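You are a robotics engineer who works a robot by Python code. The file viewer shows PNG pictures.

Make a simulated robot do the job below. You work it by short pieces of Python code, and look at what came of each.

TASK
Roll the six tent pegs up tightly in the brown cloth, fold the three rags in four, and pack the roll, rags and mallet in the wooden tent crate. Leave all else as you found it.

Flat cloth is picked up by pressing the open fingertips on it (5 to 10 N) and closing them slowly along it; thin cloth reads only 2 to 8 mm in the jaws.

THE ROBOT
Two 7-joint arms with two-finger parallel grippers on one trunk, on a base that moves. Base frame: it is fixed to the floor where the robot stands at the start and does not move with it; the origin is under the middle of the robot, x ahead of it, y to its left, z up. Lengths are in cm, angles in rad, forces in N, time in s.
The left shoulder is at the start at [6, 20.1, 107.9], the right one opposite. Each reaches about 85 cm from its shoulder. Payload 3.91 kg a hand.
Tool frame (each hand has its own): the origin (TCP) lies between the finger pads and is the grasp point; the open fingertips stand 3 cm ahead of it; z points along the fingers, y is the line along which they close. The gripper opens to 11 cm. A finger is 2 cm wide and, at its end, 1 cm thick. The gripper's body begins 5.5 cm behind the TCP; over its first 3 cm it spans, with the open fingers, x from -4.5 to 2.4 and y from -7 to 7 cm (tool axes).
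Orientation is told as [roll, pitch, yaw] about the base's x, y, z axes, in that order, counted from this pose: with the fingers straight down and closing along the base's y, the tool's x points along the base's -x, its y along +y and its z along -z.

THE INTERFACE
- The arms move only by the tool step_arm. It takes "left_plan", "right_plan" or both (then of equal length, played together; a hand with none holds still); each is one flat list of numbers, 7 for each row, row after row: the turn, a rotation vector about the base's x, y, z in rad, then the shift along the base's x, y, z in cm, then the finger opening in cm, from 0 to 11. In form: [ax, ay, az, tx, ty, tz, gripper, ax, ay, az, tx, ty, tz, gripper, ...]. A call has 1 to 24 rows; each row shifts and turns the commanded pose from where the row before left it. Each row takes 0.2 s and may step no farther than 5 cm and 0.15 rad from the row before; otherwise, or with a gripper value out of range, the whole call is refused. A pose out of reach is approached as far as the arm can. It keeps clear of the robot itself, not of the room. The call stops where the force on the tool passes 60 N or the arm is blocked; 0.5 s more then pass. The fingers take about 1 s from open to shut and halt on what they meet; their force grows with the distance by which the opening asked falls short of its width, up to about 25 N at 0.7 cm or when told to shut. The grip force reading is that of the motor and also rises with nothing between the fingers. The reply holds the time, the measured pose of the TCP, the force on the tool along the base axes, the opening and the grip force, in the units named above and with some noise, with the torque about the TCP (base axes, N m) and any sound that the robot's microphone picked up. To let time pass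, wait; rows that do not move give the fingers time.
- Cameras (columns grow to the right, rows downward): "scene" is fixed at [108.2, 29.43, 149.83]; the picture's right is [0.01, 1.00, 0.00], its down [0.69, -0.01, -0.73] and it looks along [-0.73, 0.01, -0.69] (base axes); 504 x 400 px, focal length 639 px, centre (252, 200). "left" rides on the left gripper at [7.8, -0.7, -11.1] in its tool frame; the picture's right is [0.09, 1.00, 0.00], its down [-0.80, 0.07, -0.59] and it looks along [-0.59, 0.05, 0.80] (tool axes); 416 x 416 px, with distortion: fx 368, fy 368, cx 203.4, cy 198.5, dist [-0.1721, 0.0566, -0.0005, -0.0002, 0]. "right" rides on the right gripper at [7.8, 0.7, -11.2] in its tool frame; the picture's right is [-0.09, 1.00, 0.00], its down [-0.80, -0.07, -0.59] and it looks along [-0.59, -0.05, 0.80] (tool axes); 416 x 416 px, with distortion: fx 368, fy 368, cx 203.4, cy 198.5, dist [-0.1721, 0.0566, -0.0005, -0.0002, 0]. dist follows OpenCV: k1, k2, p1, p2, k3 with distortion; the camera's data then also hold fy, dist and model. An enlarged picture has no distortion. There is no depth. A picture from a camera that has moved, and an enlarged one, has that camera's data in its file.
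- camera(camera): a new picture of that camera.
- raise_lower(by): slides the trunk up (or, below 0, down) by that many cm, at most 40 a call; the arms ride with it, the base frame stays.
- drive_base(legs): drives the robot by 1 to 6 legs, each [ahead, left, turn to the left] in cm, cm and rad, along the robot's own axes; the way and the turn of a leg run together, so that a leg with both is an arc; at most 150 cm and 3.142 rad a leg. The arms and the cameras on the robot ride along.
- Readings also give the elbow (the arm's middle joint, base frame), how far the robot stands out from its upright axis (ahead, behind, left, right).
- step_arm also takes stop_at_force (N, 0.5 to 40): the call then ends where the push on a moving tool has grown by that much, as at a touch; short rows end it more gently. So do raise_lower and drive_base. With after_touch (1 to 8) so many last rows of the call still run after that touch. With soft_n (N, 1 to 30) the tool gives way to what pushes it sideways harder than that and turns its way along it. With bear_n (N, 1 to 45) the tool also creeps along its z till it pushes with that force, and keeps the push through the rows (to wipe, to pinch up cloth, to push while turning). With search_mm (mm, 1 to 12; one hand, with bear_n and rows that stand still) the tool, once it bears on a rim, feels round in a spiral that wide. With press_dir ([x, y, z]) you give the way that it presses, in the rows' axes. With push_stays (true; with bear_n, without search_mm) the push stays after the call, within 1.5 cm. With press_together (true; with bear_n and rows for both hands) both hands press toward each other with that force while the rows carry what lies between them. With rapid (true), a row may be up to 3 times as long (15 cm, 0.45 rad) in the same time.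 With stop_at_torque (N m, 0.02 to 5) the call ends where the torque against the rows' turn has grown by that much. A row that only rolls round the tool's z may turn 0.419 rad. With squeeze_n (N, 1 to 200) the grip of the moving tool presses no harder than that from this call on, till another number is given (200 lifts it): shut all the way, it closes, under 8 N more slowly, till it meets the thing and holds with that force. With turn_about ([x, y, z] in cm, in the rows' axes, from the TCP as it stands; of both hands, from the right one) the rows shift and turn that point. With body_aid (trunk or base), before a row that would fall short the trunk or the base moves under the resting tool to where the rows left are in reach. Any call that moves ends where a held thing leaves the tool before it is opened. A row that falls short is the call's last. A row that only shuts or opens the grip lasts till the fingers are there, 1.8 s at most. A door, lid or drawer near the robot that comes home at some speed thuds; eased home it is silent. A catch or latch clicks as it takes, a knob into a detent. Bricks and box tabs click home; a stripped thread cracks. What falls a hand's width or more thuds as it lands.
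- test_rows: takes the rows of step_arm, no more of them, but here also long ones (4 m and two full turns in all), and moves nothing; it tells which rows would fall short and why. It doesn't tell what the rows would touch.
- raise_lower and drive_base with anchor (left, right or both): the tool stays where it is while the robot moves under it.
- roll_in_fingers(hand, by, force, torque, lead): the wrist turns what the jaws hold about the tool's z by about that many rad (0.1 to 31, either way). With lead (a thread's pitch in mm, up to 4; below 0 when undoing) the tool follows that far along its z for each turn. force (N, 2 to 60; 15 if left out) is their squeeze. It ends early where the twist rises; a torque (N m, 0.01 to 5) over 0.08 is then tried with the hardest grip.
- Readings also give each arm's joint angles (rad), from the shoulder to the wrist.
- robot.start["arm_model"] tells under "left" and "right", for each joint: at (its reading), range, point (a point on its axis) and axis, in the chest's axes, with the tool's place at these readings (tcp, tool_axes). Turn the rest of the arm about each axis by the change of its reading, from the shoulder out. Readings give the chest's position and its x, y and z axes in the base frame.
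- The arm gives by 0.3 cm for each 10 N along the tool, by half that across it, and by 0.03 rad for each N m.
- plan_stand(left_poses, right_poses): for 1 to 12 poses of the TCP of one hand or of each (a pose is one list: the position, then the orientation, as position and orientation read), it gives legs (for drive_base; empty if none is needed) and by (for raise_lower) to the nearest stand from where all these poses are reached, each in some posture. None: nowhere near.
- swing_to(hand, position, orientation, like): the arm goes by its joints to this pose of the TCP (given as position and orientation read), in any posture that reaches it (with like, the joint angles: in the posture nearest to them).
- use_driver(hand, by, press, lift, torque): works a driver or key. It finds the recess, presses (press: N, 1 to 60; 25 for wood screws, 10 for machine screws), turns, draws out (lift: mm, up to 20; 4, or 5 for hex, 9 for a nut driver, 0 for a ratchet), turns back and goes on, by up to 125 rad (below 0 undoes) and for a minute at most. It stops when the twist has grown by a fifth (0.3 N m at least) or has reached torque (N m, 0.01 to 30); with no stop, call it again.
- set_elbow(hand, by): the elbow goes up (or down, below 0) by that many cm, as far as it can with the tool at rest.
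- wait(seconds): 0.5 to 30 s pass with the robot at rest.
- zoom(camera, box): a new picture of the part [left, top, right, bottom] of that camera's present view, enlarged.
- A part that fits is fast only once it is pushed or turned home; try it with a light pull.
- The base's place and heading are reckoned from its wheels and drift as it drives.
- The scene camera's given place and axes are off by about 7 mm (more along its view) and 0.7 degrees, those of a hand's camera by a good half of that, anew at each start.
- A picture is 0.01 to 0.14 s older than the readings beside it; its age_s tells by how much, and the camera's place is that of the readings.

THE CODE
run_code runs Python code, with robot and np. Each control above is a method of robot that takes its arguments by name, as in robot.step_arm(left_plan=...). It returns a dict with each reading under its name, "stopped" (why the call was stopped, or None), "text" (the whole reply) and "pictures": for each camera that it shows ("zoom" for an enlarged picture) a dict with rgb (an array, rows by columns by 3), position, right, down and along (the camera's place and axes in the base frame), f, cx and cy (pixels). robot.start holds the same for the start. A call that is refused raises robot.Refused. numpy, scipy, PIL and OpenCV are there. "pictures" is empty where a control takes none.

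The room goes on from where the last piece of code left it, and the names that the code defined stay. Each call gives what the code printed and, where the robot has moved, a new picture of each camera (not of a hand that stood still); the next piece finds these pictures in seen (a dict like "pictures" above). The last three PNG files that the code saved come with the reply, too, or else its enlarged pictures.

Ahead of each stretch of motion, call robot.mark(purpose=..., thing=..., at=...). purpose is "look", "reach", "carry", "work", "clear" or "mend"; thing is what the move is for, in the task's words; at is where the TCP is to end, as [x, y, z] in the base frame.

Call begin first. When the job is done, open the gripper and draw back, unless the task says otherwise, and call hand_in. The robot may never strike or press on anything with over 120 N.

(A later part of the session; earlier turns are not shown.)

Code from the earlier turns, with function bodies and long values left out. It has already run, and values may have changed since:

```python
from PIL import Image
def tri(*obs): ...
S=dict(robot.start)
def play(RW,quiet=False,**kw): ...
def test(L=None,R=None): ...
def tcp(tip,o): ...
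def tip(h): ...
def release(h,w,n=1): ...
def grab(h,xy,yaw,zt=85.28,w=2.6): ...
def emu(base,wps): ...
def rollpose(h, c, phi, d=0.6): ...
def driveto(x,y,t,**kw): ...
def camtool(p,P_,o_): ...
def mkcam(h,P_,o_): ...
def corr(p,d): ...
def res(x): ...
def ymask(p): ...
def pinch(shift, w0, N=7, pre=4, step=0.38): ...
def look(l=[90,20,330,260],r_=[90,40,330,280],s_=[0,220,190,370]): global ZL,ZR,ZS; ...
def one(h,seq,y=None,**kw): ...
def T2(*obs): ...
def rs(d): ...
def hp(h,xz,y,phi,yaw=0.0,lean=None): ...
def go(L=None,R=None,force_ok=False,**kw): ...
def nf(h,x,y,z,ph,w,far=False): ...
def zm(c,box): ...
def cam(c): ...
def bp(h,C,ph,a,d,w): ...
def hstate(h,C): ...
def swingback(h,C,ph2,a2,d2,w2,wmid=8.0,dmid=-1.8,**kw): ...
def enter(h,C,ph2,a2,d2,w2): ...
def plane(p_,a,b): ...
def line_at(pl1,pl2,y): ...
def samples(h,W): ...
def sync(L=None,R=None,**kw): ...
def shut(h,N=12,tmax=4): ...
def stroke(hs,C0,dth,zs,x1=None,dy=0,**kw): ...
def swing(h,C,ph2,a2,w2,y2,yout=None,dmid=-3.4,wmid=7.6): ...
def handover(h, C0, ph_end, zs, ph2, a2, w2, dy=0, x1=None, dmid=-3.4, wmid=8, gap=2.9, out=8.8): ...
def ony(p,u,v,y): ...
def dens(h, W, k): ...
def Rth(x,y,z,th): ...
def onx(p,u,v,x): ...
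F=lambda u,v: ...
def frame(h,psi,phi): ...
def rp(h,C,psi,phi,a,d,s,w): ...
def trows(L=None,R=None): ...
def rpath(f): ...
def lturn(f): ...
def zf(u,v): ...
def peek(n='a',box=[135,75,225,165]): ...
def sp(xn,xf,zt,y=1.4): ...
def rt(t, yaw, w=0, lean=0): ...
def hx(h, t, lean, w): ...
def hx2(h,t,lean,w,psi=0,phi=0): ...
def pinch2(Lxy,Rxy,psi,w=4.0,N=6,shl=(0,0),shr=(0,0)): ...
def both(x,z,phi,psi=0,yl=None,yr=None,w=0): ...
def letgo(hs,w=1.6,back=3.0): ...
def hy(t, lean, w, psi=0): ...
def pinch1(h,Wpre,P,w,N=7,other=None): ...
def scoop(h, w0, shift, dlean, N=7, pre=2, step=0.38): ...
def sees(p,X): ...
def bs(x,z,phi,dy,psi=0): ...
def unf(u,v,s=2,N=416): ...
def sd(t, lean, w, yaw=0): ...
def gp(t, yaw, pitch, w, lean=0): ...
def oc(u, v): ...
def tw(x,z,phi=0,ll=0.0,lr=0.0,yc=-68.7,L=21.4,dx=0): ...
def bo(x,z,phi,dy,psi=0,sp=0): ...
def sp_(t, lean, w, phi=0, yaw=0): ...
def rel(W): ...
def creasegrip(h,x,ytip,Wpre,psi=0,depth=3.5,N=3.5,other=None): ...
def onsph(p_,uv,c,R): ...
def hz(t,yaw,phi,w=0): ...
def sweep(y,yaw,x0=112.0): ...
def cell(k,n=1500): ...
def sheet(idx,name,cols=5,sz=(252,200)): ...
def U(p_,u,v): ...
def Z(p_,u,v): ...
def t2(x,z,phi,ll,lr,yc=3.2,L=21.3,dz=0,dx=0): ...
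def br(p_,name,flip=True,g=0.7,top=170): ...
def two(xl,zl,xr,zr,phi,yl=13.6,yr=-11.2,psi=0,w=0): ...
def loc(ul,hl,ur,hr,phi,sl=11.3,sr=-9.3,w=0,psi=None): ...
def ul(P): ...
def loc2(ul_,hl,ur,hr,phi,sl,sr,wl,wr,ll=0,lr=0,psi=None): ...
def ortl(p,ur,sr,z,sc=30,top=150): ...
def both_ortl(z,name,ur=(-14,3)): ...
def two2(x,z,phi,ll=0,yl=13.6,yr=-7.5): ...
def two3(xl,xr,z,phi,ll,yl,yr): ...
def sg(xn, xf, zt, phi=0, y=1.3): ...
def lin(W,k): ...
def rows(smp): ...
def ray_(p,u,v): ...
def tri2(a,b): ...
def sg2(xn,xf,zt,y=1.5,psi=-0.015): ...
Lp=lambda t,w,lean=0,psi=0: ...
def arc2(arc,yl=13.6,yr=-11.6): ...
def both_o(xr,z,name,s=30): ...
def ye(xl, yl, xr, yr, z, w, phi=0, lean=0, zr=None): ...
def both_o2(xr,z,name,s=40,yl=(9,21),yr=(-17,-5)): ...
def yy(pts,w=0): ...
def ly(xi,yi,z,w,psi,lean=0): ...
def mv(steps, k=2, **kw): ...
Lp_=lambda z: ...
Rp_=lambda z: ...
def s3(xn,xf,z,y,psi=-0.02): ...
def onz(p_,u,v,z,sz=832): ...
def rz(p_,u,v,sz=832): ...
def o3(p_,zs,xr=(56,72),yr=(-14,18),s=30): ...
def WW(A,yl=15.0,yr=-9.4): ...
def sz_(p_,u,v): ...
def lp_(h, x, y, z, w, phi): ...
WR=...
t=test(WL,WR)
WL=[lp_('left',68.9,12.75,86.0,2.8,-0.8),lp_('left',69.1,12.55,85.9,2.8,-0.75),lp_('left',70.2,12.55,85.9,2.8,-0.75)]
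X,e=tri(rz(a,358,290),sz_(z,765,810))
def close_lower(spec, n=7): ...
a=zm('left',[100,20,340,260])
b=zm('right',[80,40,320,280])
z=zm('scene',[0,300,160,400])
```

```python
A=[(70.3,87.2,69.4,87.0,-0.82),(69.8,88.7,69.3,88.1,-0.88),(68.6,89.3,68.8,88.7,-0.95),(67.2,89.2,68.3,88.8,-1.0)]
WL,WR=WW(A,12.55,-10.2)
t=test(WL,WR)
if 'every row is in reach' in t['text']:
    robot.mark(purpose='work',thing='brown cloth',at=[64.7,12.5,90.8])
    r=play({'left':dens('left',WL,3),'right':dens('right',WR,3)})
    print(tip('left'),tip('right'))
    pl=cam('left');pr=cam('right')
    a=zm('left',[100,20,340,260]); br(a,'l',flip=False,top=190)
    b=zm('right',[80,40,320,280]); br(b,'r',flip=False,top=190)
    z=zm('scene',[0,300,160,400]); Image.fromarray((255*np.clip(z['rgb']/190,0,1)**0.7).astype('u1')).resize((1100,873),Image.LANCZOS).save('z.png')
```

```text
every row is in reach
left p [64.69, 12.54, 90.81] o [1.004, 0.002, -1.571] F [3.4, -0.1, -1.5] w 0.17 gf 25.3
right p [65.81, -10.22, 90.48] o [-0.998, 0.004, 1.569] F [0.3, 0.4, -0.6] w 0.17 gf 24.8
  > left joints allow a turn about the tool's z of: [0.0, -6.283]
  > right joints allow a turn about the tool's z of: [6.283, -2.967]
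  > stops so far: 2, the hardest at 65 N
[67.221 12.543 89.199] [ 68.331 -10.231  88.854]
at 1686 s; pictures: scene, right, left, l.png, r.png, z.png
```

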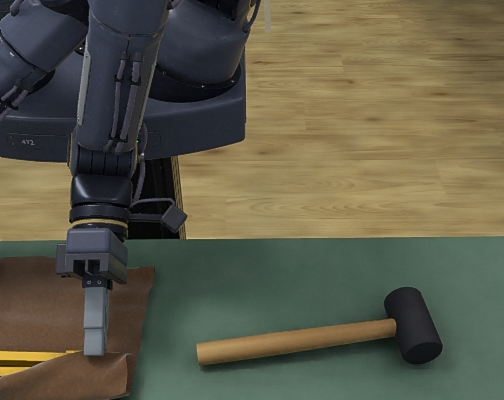

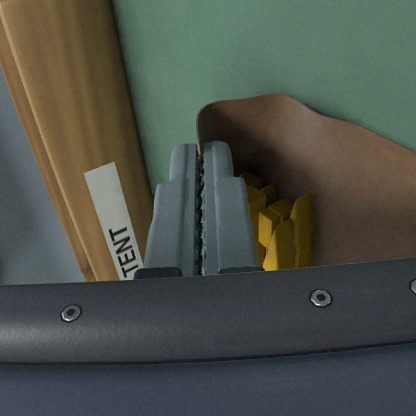

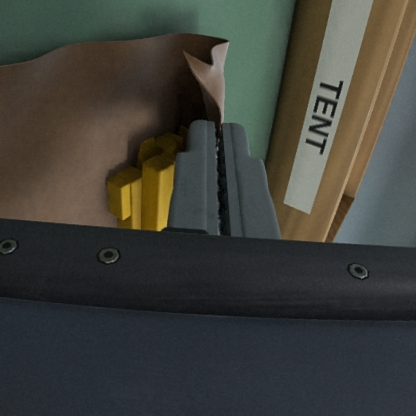

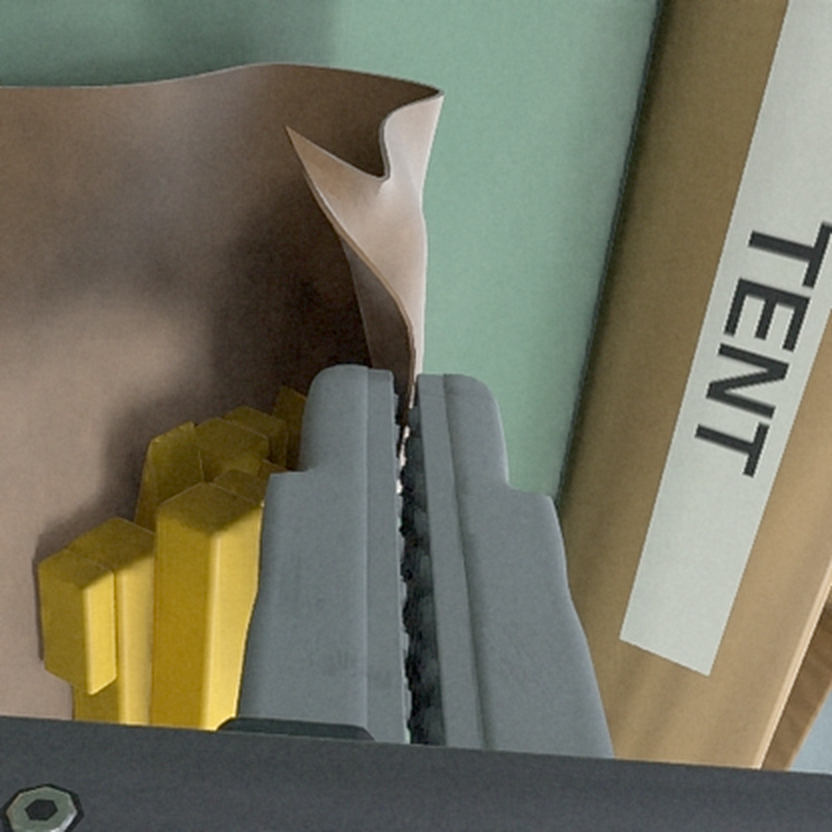

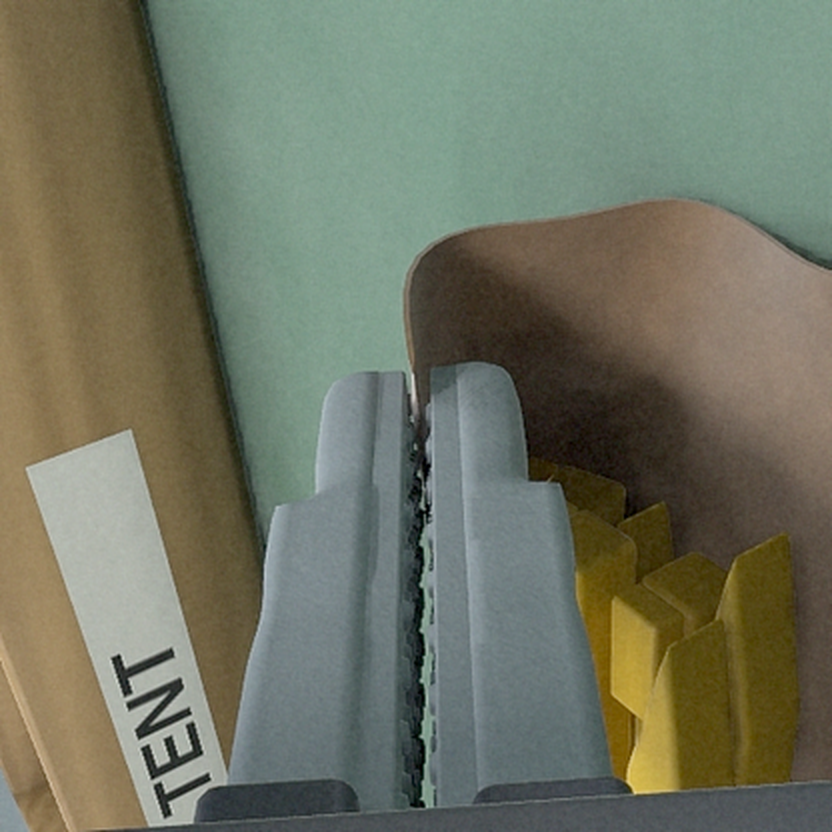

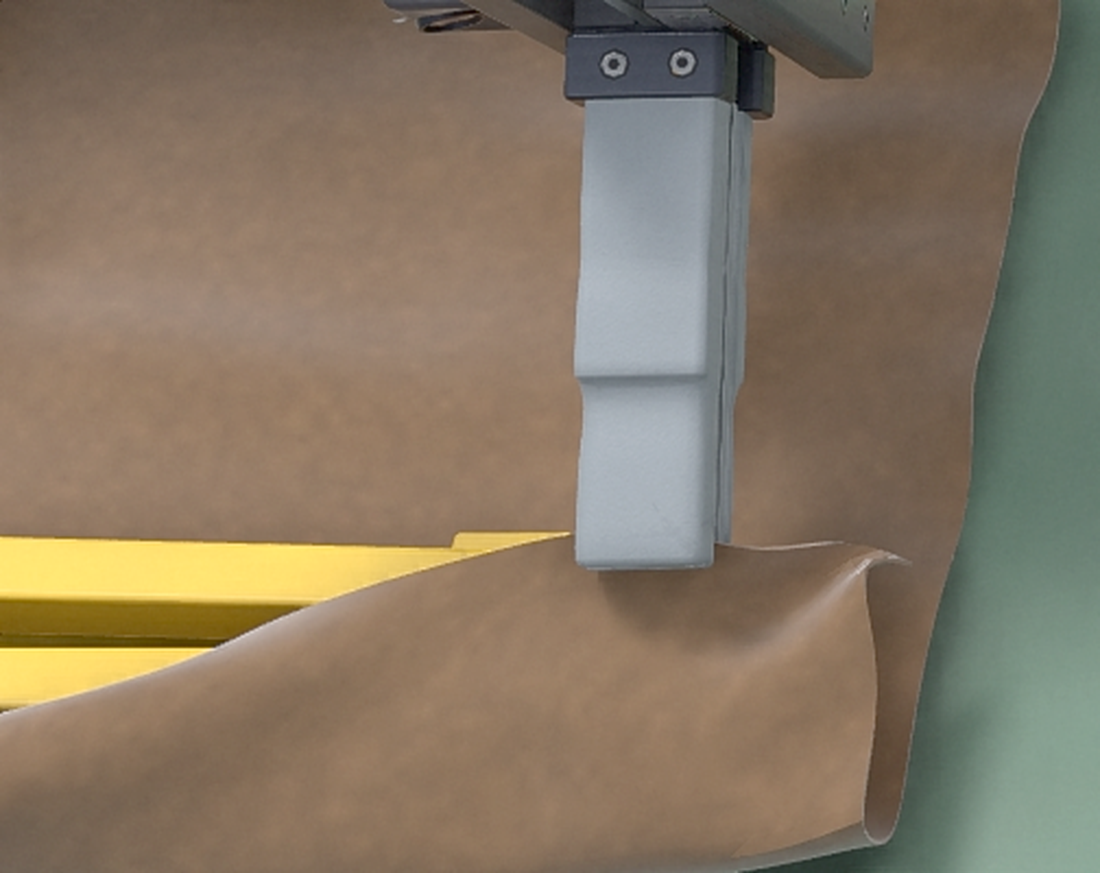

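```python
a_,b_=two(67.2,89.3,68.2,89.0,-1.0,12.95,-10.6)
r=play({'left':dens('left',[a_],3),'right':dens('right',[b_],3)})
print(tip('left'),tip('right'))
pl=cam('left');pr=cam('right')
b=zm('right',[80,40,320,280]); br(b,'r',flip=False,top=190)
z=zm('scene',[0,300,160,400]); Image.fromarray((255*np.clip(z['rgb']/190,0,1)**0.7).astype('u1')).resize((1100,873),Image.LANCZOS).save('z.png')
```

```text
left p [64.7, 12.95, 90.9] o [0.993, 0.002, -1.571] F [3.4, -0.1, -1.5] w 0.17 gf 25.3
right p [65.67, -10.59, 90.61] o [-1.0, 0.004, 1.569] F [0.3, 0.5, -0.7] w 0.17 gf 24.7
  > left joints allow a turn about the tool's z of: [0.0, -6.283]
  > right joints allow a turn about the tool's z of: [0.0, -0.175]
  > stops so far: 2, the hardest at 65 N
[67.213 12.953 89.261] [ 68.194 -10.601  88.989]
at 1688 s; pictures: scene, right, left, r.png, z.png
```

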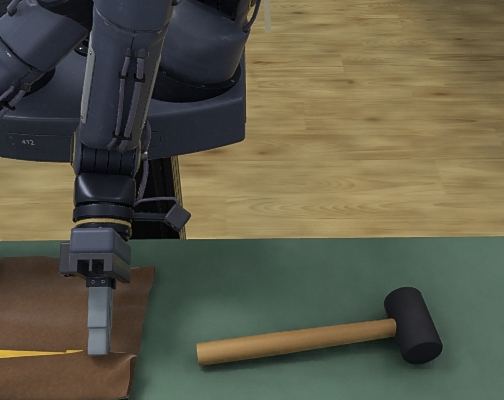

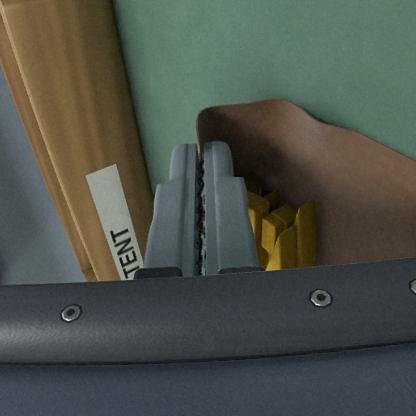

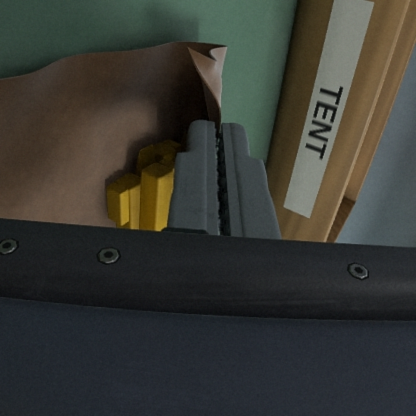

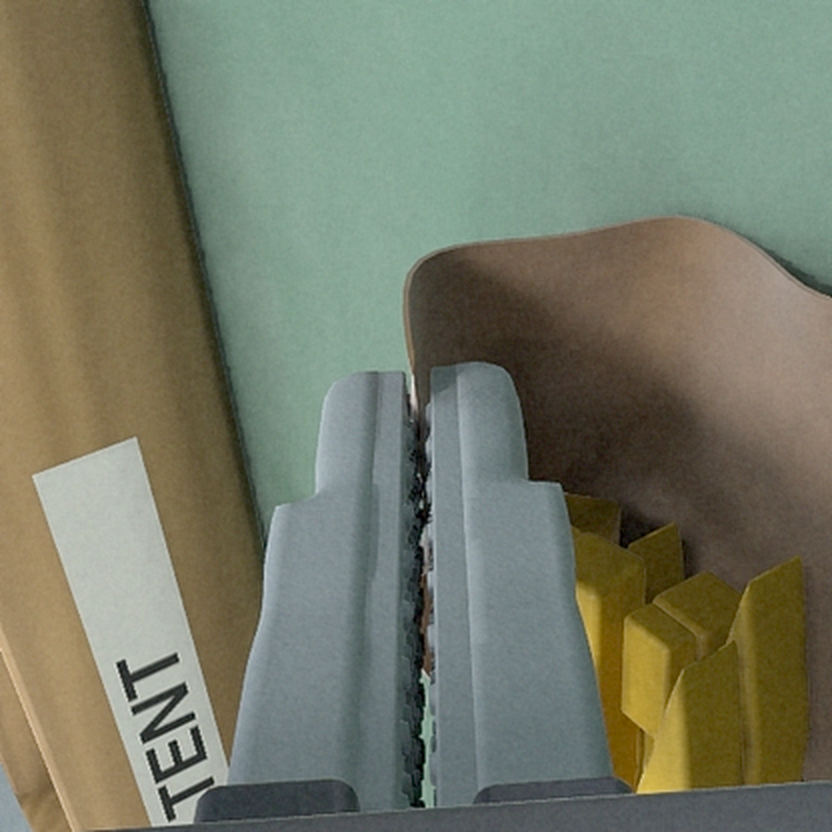

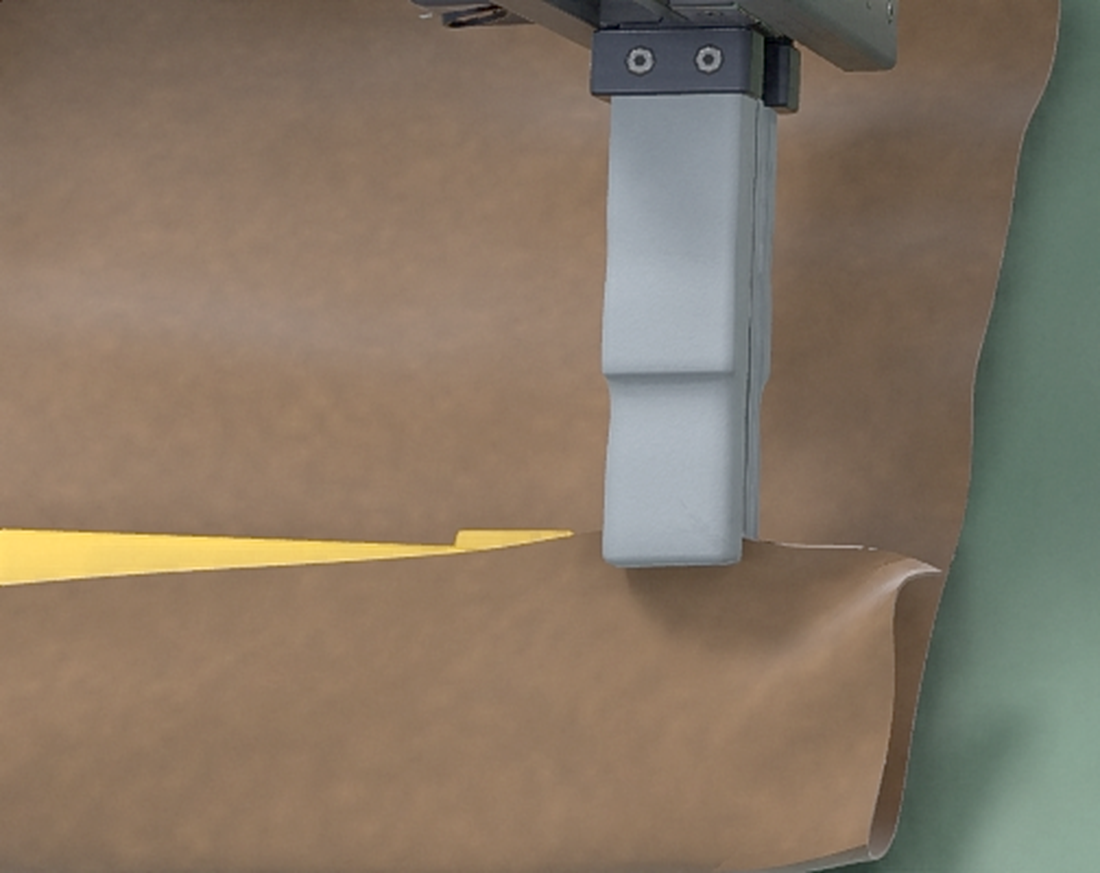

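```python
A=[(66.4,88.9,67.7,88.6,-1.06),(65.8,88.05,67.35,87.95,-1.12)]
WL,WR=WW(A,12.95,-10.6)
t=test(WL,WR)
if 'every row is in reach' in t['text']:
    r=play({'left':dens('left',WL,3),'right':dens('right',WR,3)})
    print(tip('left'),tip('right'))
    pl=cam('left');pr=cam('right')
    a=zm('left',[100,20,340,260]); br(a,'l',flip=False,top=190)
    b=zm('right',[80,40,320,280]); br(b,'r',flip=False,top=190)
    z=zm('scene',[0,300,160,400]); Image.fromarray((255*np.clip(z['rgb']/190,0,1)**0.7).astype('u1')).resize((1100,873),Image.LANCZOS).save('z.png')
```

```text
every row is in reach
left p [63.08, 12.99, 89.4] o [1.122, -0.005, -1.571] F [3.9, -0.6, -1.9] w 0.17 gf 25.0
right p [64.66, -10.58, 89.22] o [-1.121, -0.002, 1.572] F [0.4, 0.3, -0.3] w 0.17 gf 25.2
  > left joints allow a turn about the tool's z of: [0.0, -6.283]
  > right joints allow a turn about the tool's z of: [0.175, 0.0]
  > stops so far: 2, the hardest at 65 N
[65.783 12.983 88.098] [ 67.362 -10.574  87.916]
at 1691 s; pictures: scene, right, left, l.png, r.png, z.png
```

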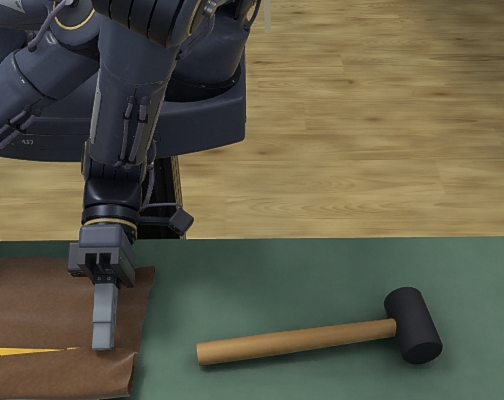

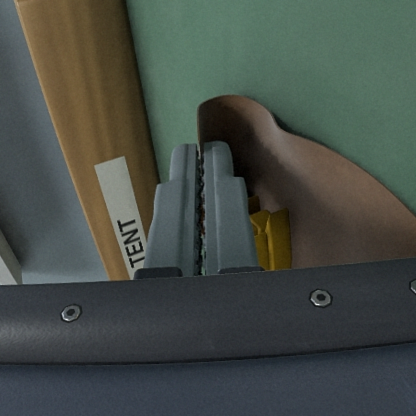

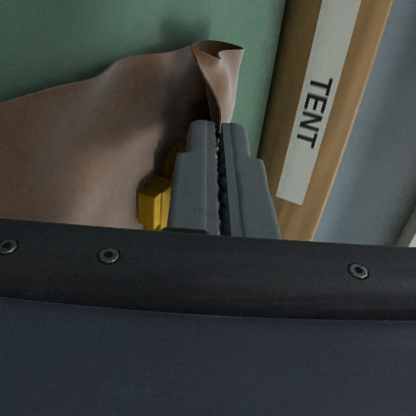

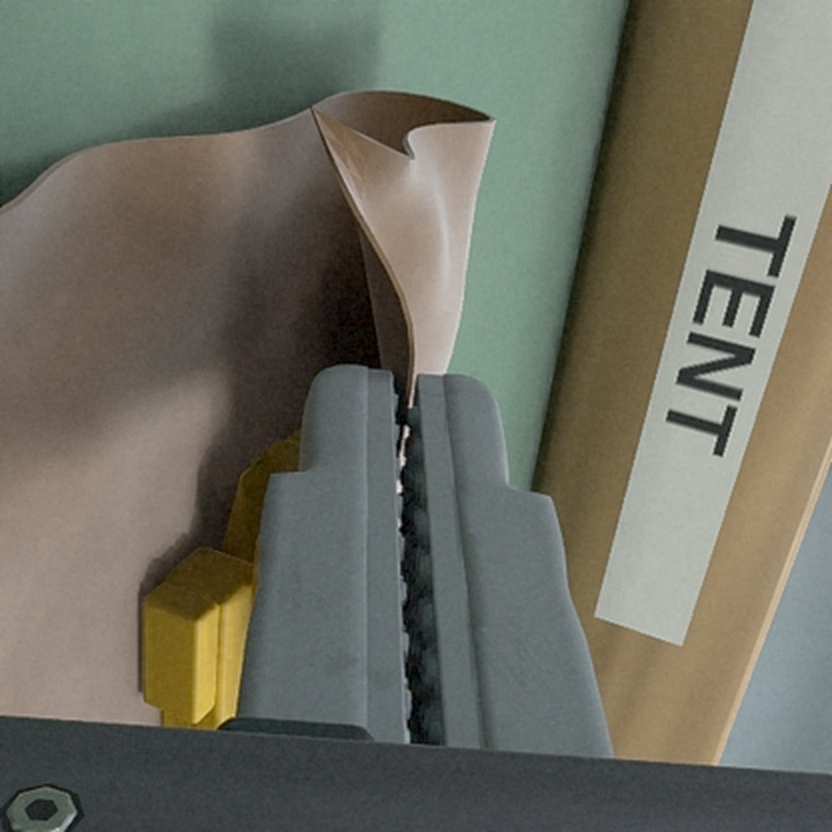

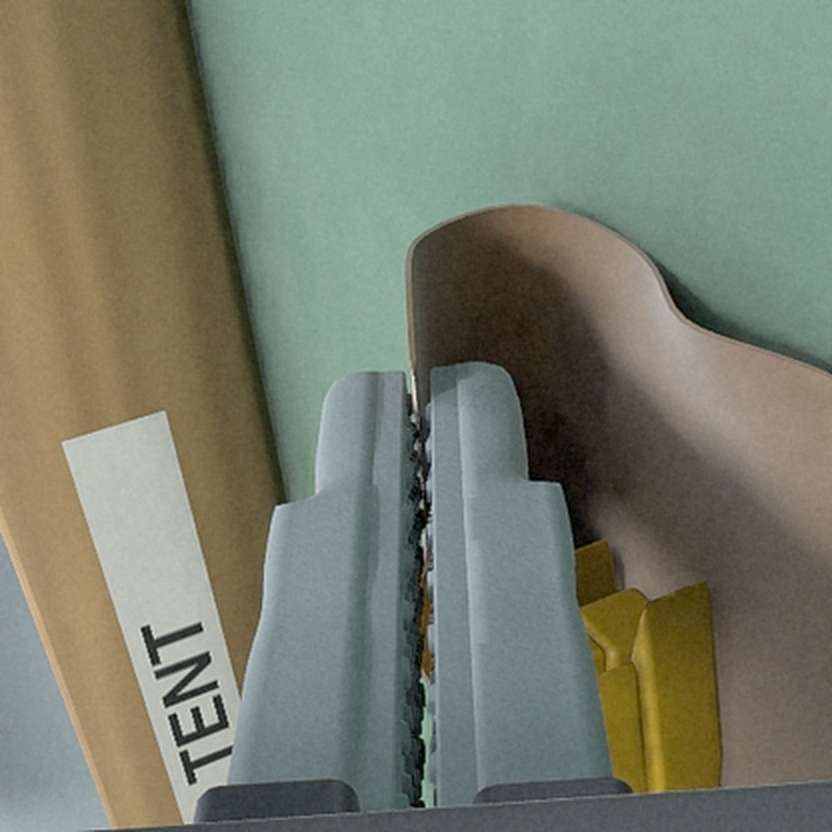

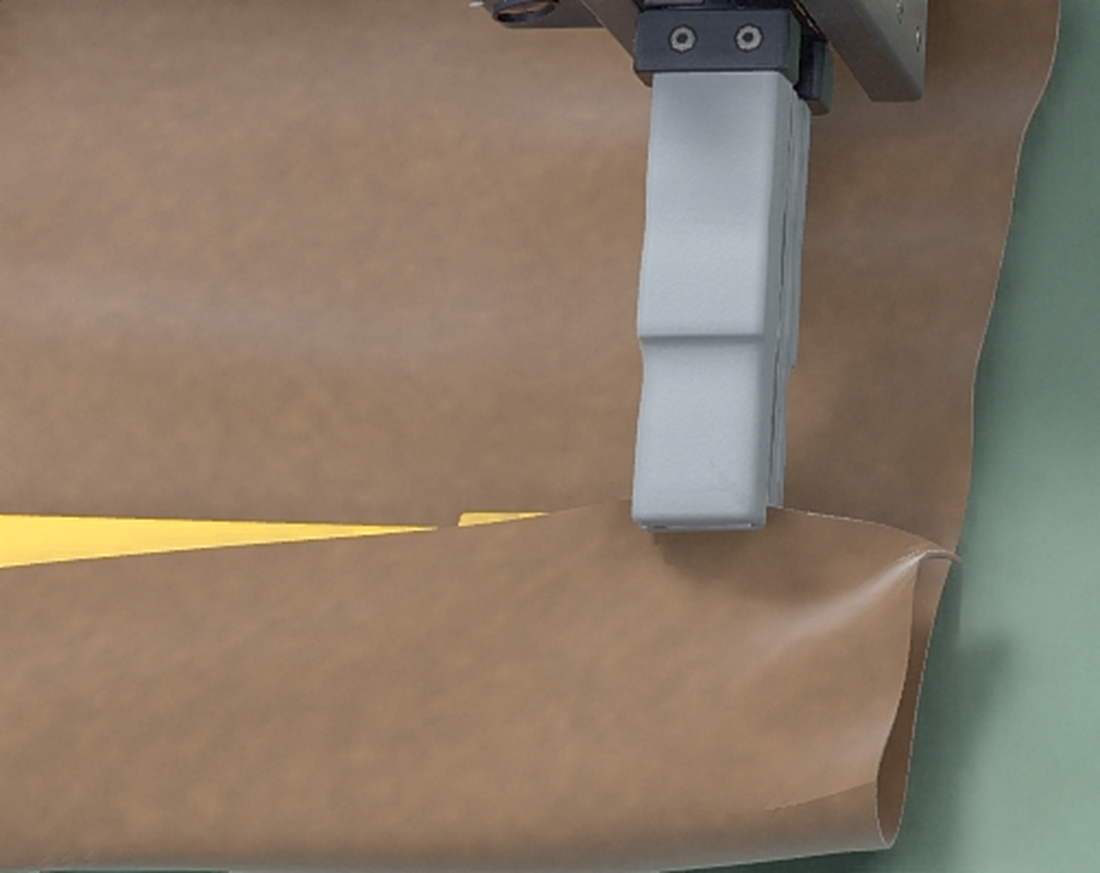

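```python
robot.mark(purpose='clear',thing='brown cloth',at=[58,14,94])
RW={h:[[0,0,0,0,0,0,1.0],[0,0,0,0,0,0,1.5],[0,0,0,-0.6,0,0.05,1.5],[0,0,0,-0.9,0,0.15,1.5],[0,0,0,-0.7,0,0.3,1.5]] for h in ('left','right')}
r=play(RW,squeeze_n=200,quiet=True);print(r['stopped'])
a_,b_=two(62,90.5,62.5,90.5,-0.85,13.3,-10.5,w=2.5)
c_,d_=two(58.5,92.5,58.5,92.5,-0.45,14,-10,w=4)
t=test([a_,c_],[b_,d_])
if 'every row is in reach' in t['text']:
    go([a_,c_],[b_,d_],v=2)
    pl=cam('left');pr=cam('right')
    br(pl,'l',flip=False,top=190);br(pr,'r',flip=False,top=200)
    z=zm('scene',[0,240,160,400]); Image.fromarray((255*np.clip(z['rgb']/190,0,1)**0.7).astype('u1')).resize((900,900),Image.LANCZOS).save('z.png')
```

```text
None
every row is in reach
left p [57.21, 13.99, 95.23] o [0.447, 0.0, -1.567] F [1.6, 0.6, -0.4] w 4.03 gf 0.2
right p [57.24, -10.06, 95.17] o [-0.452, -0.005, 1.567] F [0.1, 0.1, -0.8] w 4.03 gf 0.2
  > left joints allow a turn about the tool's z of: [0.349, -6.283]
  > right joints allow a turn about the tool's z of: [5.76, -3.316]
  > stops so far: 2, the hardest at 65 N
at 1696 s; pictures: scene, right, left, l.png, r.png, z.png
```

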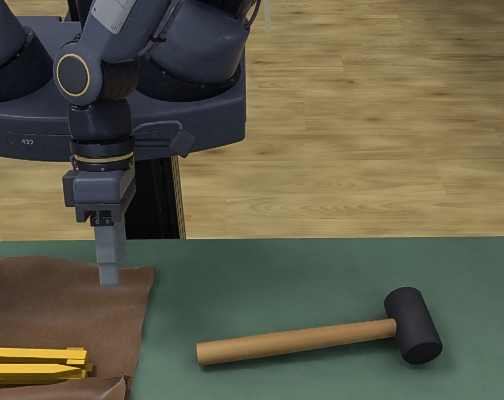

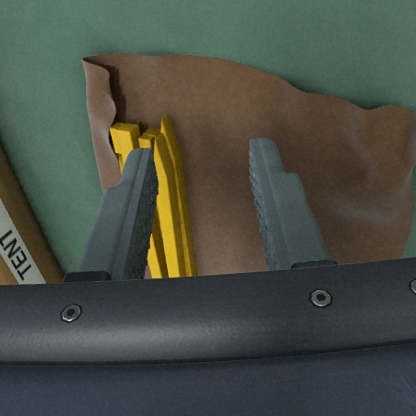

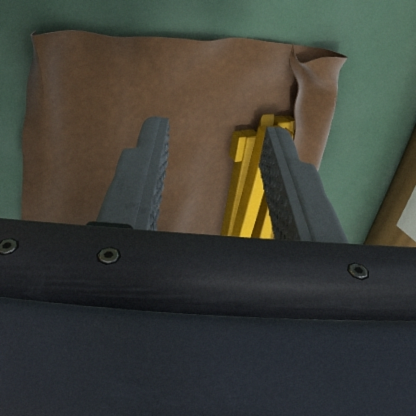

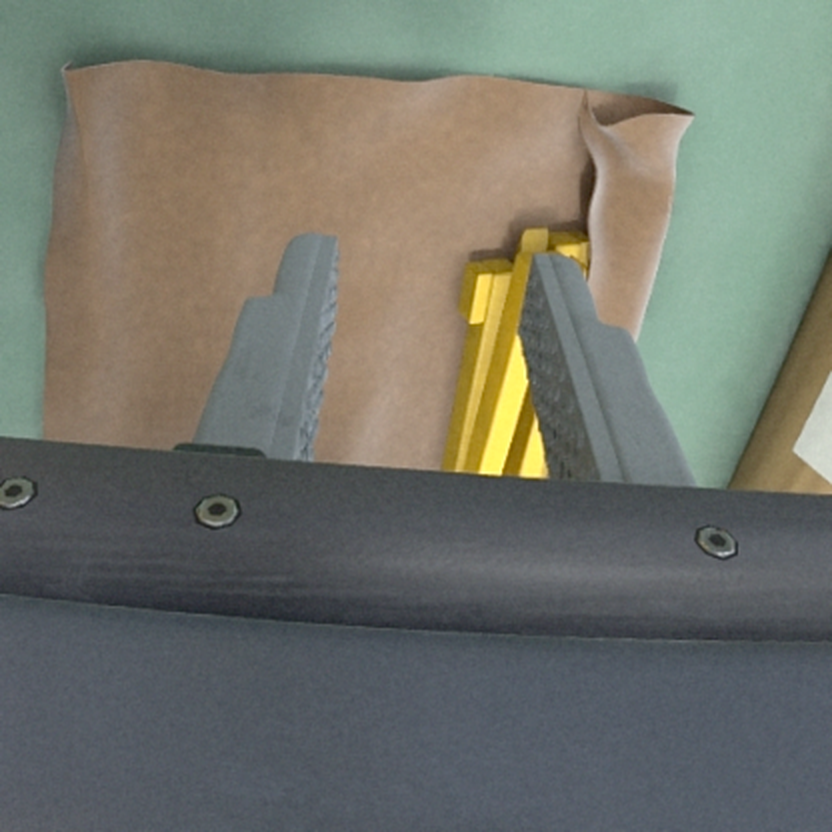

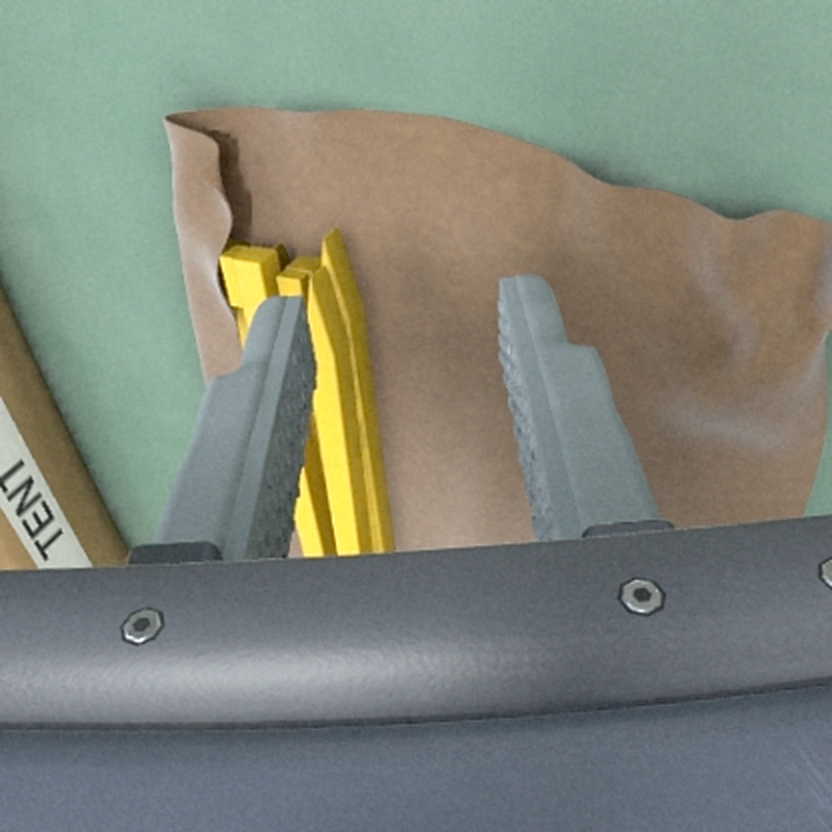

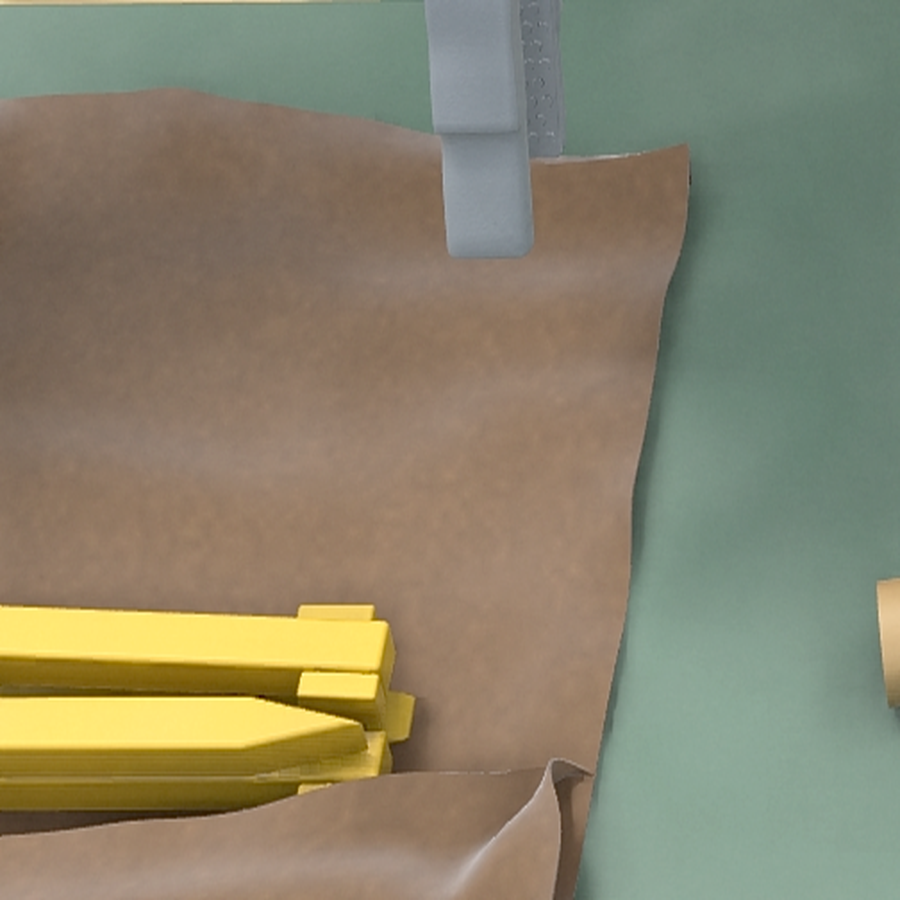

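```python
pl0,pr0=pl,pr
robot.mark(purpose='mend',thing='brown cloth',at=[62.5,13,90.5])
WL=[lp_('left',62.5,13.2,88.6,2.8,-0.7),lp_('left',65.2,12.9,86.9,2.8,-0.8)]
WR=[lp_('right',62.5,-10.2,88.6,3.0,-0.7),lp_('right',65.2,-10.3,86.9,3.0,-0.85)]
t=test(WL,WR)
if 'every row is in reach' in t['text']:
    go(WL,WR,v=2)
    pl=cam('left');pr=cam('right')
    a=zm('left',[100,20,340,260]); br(a,'l',flip=False,top=190)
    b=zm('right',[80,40,320,280]); br(b,'r',flip=False,top=190)
    z=zm('scene',[0,300,160,400]); Image.fromarray((255*np.clip(z['rgb']/190,0,1)**0.7).astype('u1')).resize((1100,873),Image.LANCZOS).save('z.png')
```

```text
every row is in reach
left p [64.02, 12.9, 89.97] o [0.799, -0.003, -1.574] F [2.9, 0.4, -0.9] w 2.93 gf 0.0
right p [63.9, -10.32, 89.97] o [-0.85, 0.002, 1.576] F [0.0, 0.2, -0.4] w 3.13 gf 0.1
  > left joints allow a turn about the tool's z of: [0.873, -6.283]
  > right joints allow a turn about the tool's z of: [6.283, -3.142]
  > stops so far: 2, the hardest at 65 N
at 1697 s; pictures: scene, right, left, l.png, r.png, z.png
```

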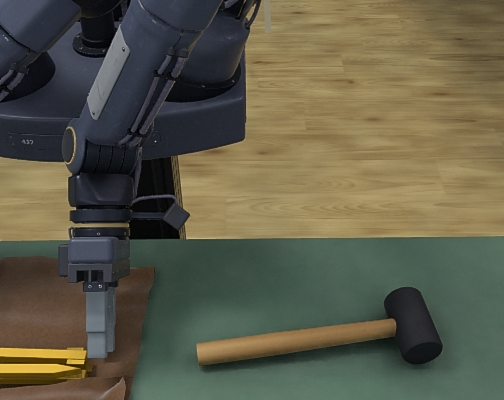

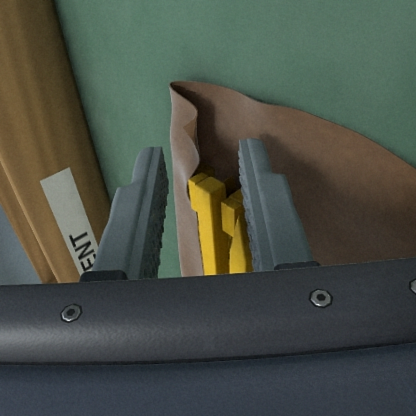

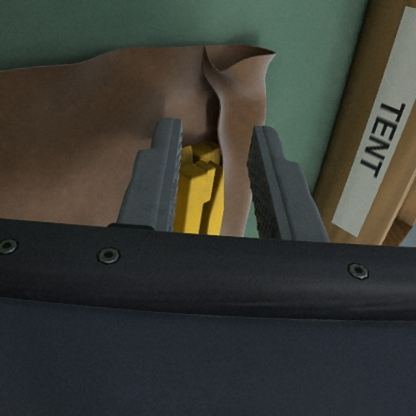

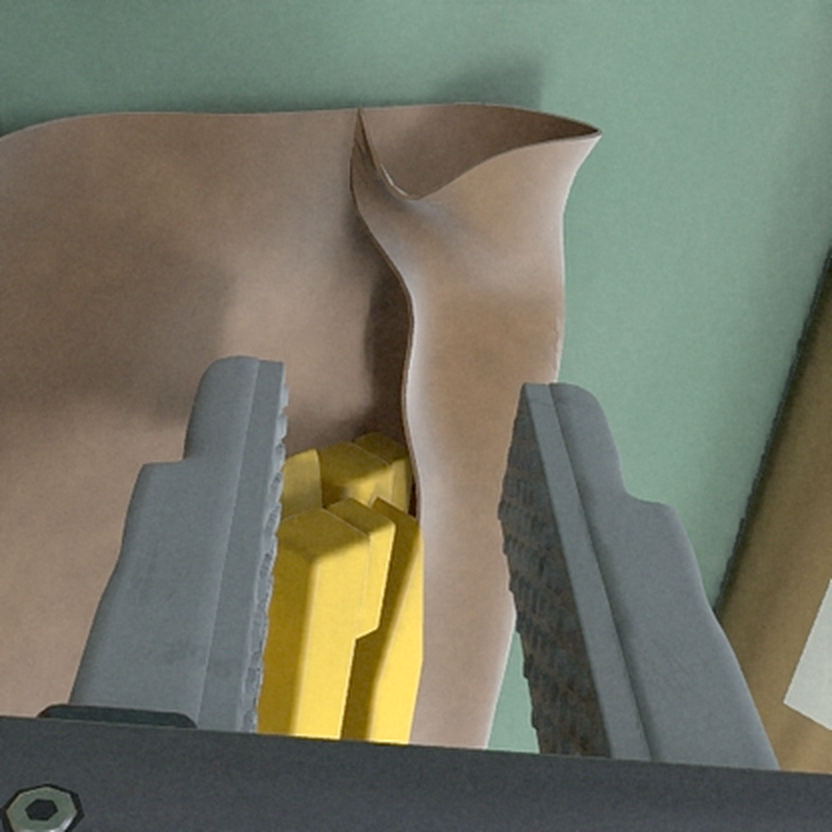

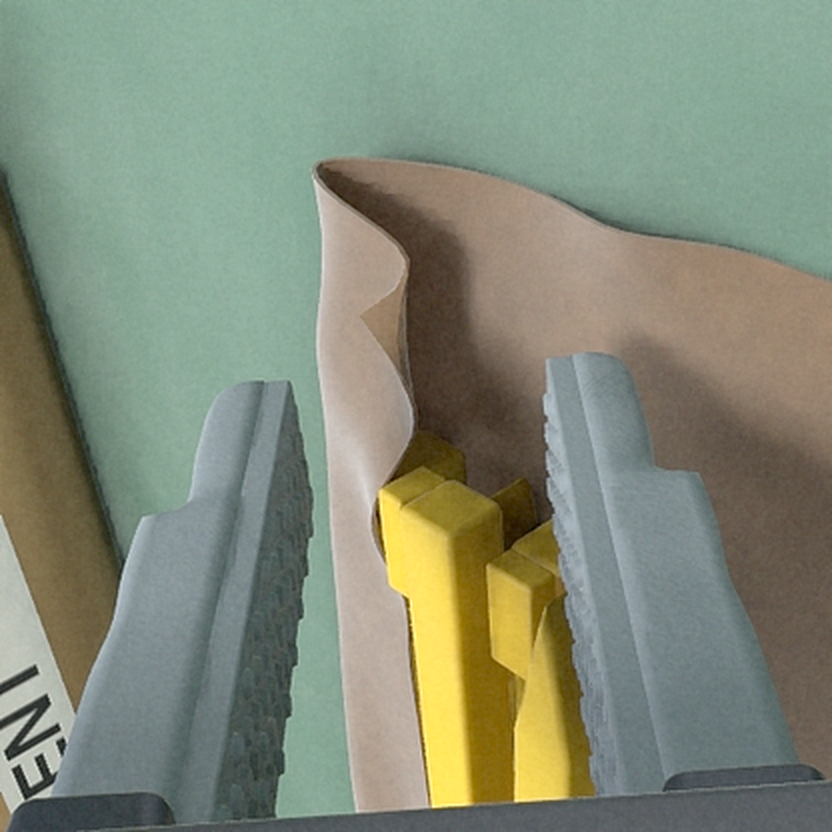

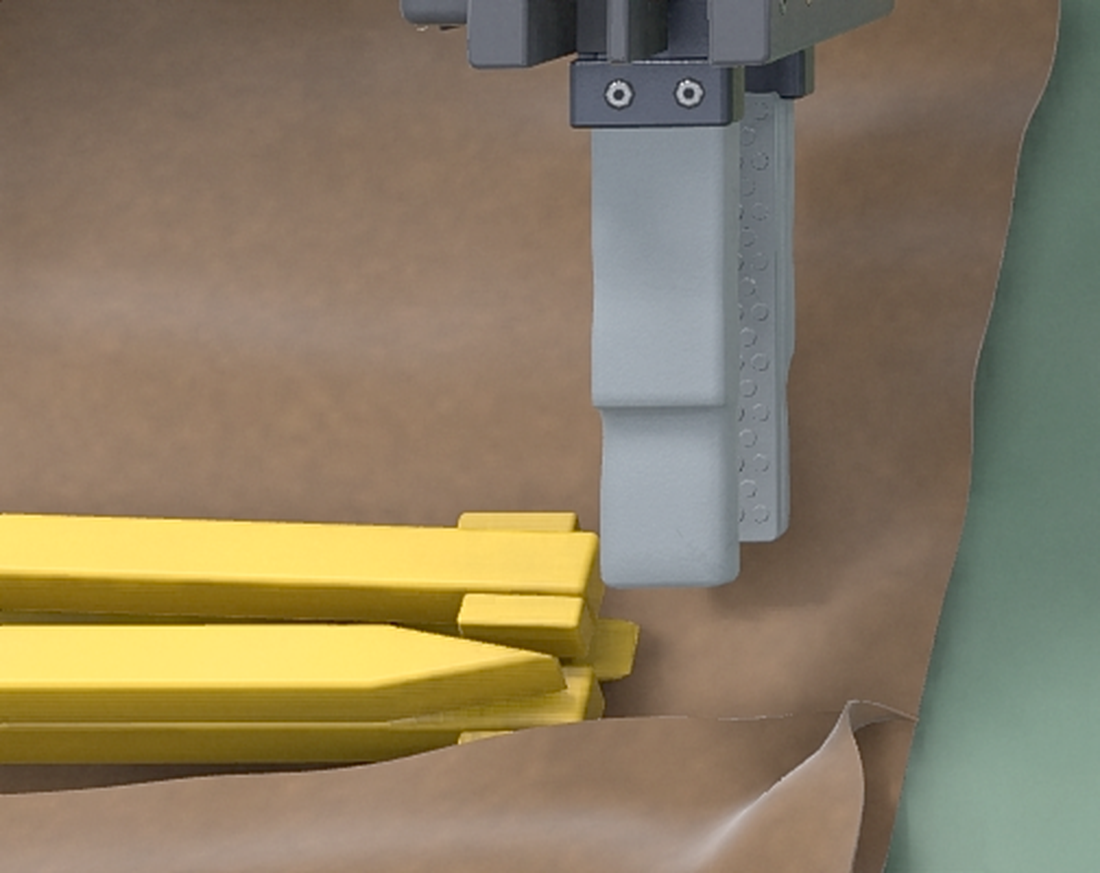

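```python
b2=zm('right',[170,130,260,220]); br(b2,'r',flip=False,top=150)
z2=zm('scene',[0,330,100,400]); 
im=o3(z2,[86.37,87.3],xr=(62,72),yr=(1,13),s=50)
Image.fromarray((255*np.clip(im/150,0,1)**0.7).astype('u1')).save('o2.png')
for n_,(u1,v1),(u2,v2) in [('corner',(360,110),(917,718)),('in1',(412,300),(780,715)),('in2',(405,410),(650,716))]:
    X,e=tri(rz(a,u1,v1),sz_(z,u2,v2));print('L',n_,np.round(X,2),e)
for n_,(u1,v1),(u2,v2) in [('fold',(408,262),(218,143)),('bend',(314,168),(166,118)),('in',(415,415),(232,222)),('in2',(375,520),(218,268))]:
    X,e=tri(rz(b,u1,v1),rz(pr0,u2,v2));print('R',n_,np.round(X,2),e)
```

```text
L corner [67.68 16.48 85.16] [0.25, 0.25]
L in1 [68.07 14.22 86.12] [0.42, 0.42]
L in2 [68.15 12.26 86.21] [0.24, 0.24]
R fold [ 67.84 -11.74  86.69] [0.02, 0.02]
R bend [ 70.07 -12.51  86.47] [0.03, 0.03]
R in [68.44 -8.81 86.32] [0.06, 0.06]
R in2 [68.3  -7.61 87.57] [0.06, 0.06]
at 1697 s; pictures: r.png, o2.png
```

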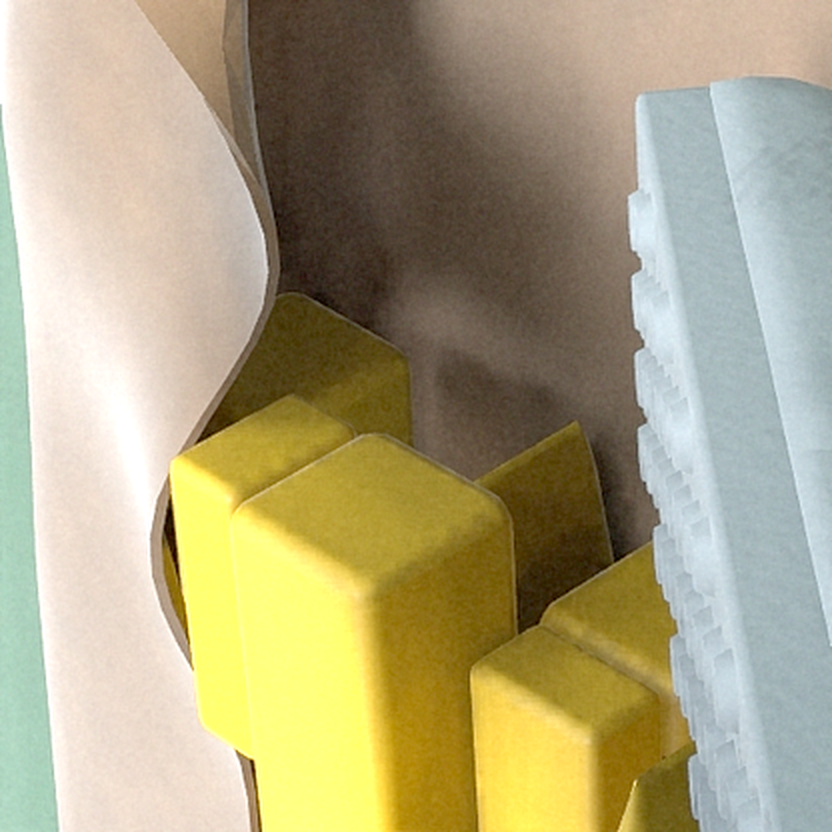

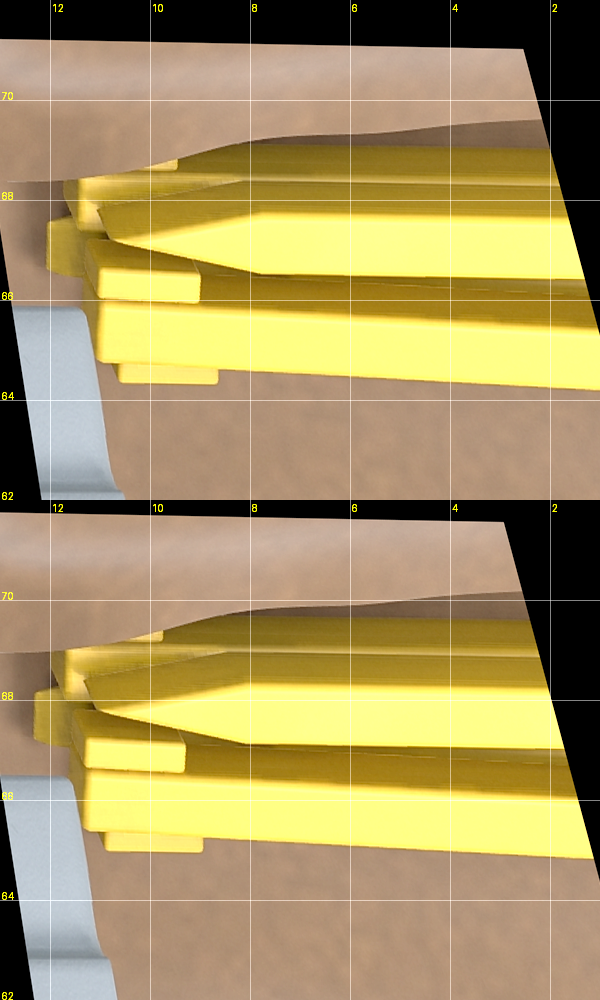

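```python
print(onz(b2,410,358,85.2),onz(b2,290,293,85.2),onz(b2,578,422,85.2))
WL=[lp_('left',66.6,12.9,85.95,2.8,-0.7),lp_('left',67.4,12.9,85.75,2.8,-0.65),lp_('left',68.4,12.9,85.75,2.8,-0.65),lp_('left',69.5,12.9,85.8,2.8,-0.65)]
WR=[lp_('right',66.4,-10.3,86.0,3.0,-0.75),lp_('right',67.2,-10.3,85.8,3.0,-0.7),lp_('right',68.2,-10.3,85.8,3.0,-0.7),lp_('right',69.2,-10.3,85.85,3.0,-0.7)]
t=test(WL,WR)
if 'every row is in reach' in t['text']:
    r=go(WL,WR,v=0.5,stop_at_force=3.5)
    print(tip('left'),tip('right'))
    pl=cam('left');pr=cam('right')
    a=zm('left',[100,20,340,260]); br(a,'l',flip=False,top=190)
    b=zm('right',[80,40,320,280]); br(b,'r',flip=False,top=190)
    z=zm('scene',[0,300,160,400]); Image.fromarray((255*np.clip(z['rgb']/190,0,1)**0.7).astype('u1')).resize((1100,873),Image.LANCZOS).save('z.png')
```

```text
[68.69 -7.5  85.2 ] [69.81 -7.53 85.2 ] [67.23 -7.67 85.2 ]
every row is in reach
left p [66.55, 12.93, 89.04] o [0.658, -0.002, -1.574] F [2.4, 0.1, 1.6] w 2.9 gf 0.0
right p [66.24, -10.26, 89.08] o [-0.705, 0.0, 1.571] F [0.3, 0.4, 1.3] w 3.1 gf 0.1
STOPPED: stopped in row 7 (left hand): the force on the tool changed by as much as was asked; the commanded pose now lies on the row's line, as far along as the tool got
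  > left joints allow a turn about the tool's z of: [0.873, -6.283]
  > right joints allow a turn about the tool's z of: [6.283, -3.316]
  > stops so far: 2, the hardest at 65 N
  > stopped in row 7 (left hand): the force on the tool changed by as much as was asked; the commanded pose now lies on the row's line, as far along as the tool got
[68.385 12.919 86.666] [ 68.184 -10.26   86.795]
at 1699 s; pictures: scene, right, left, l.png, r.png, z.png
```

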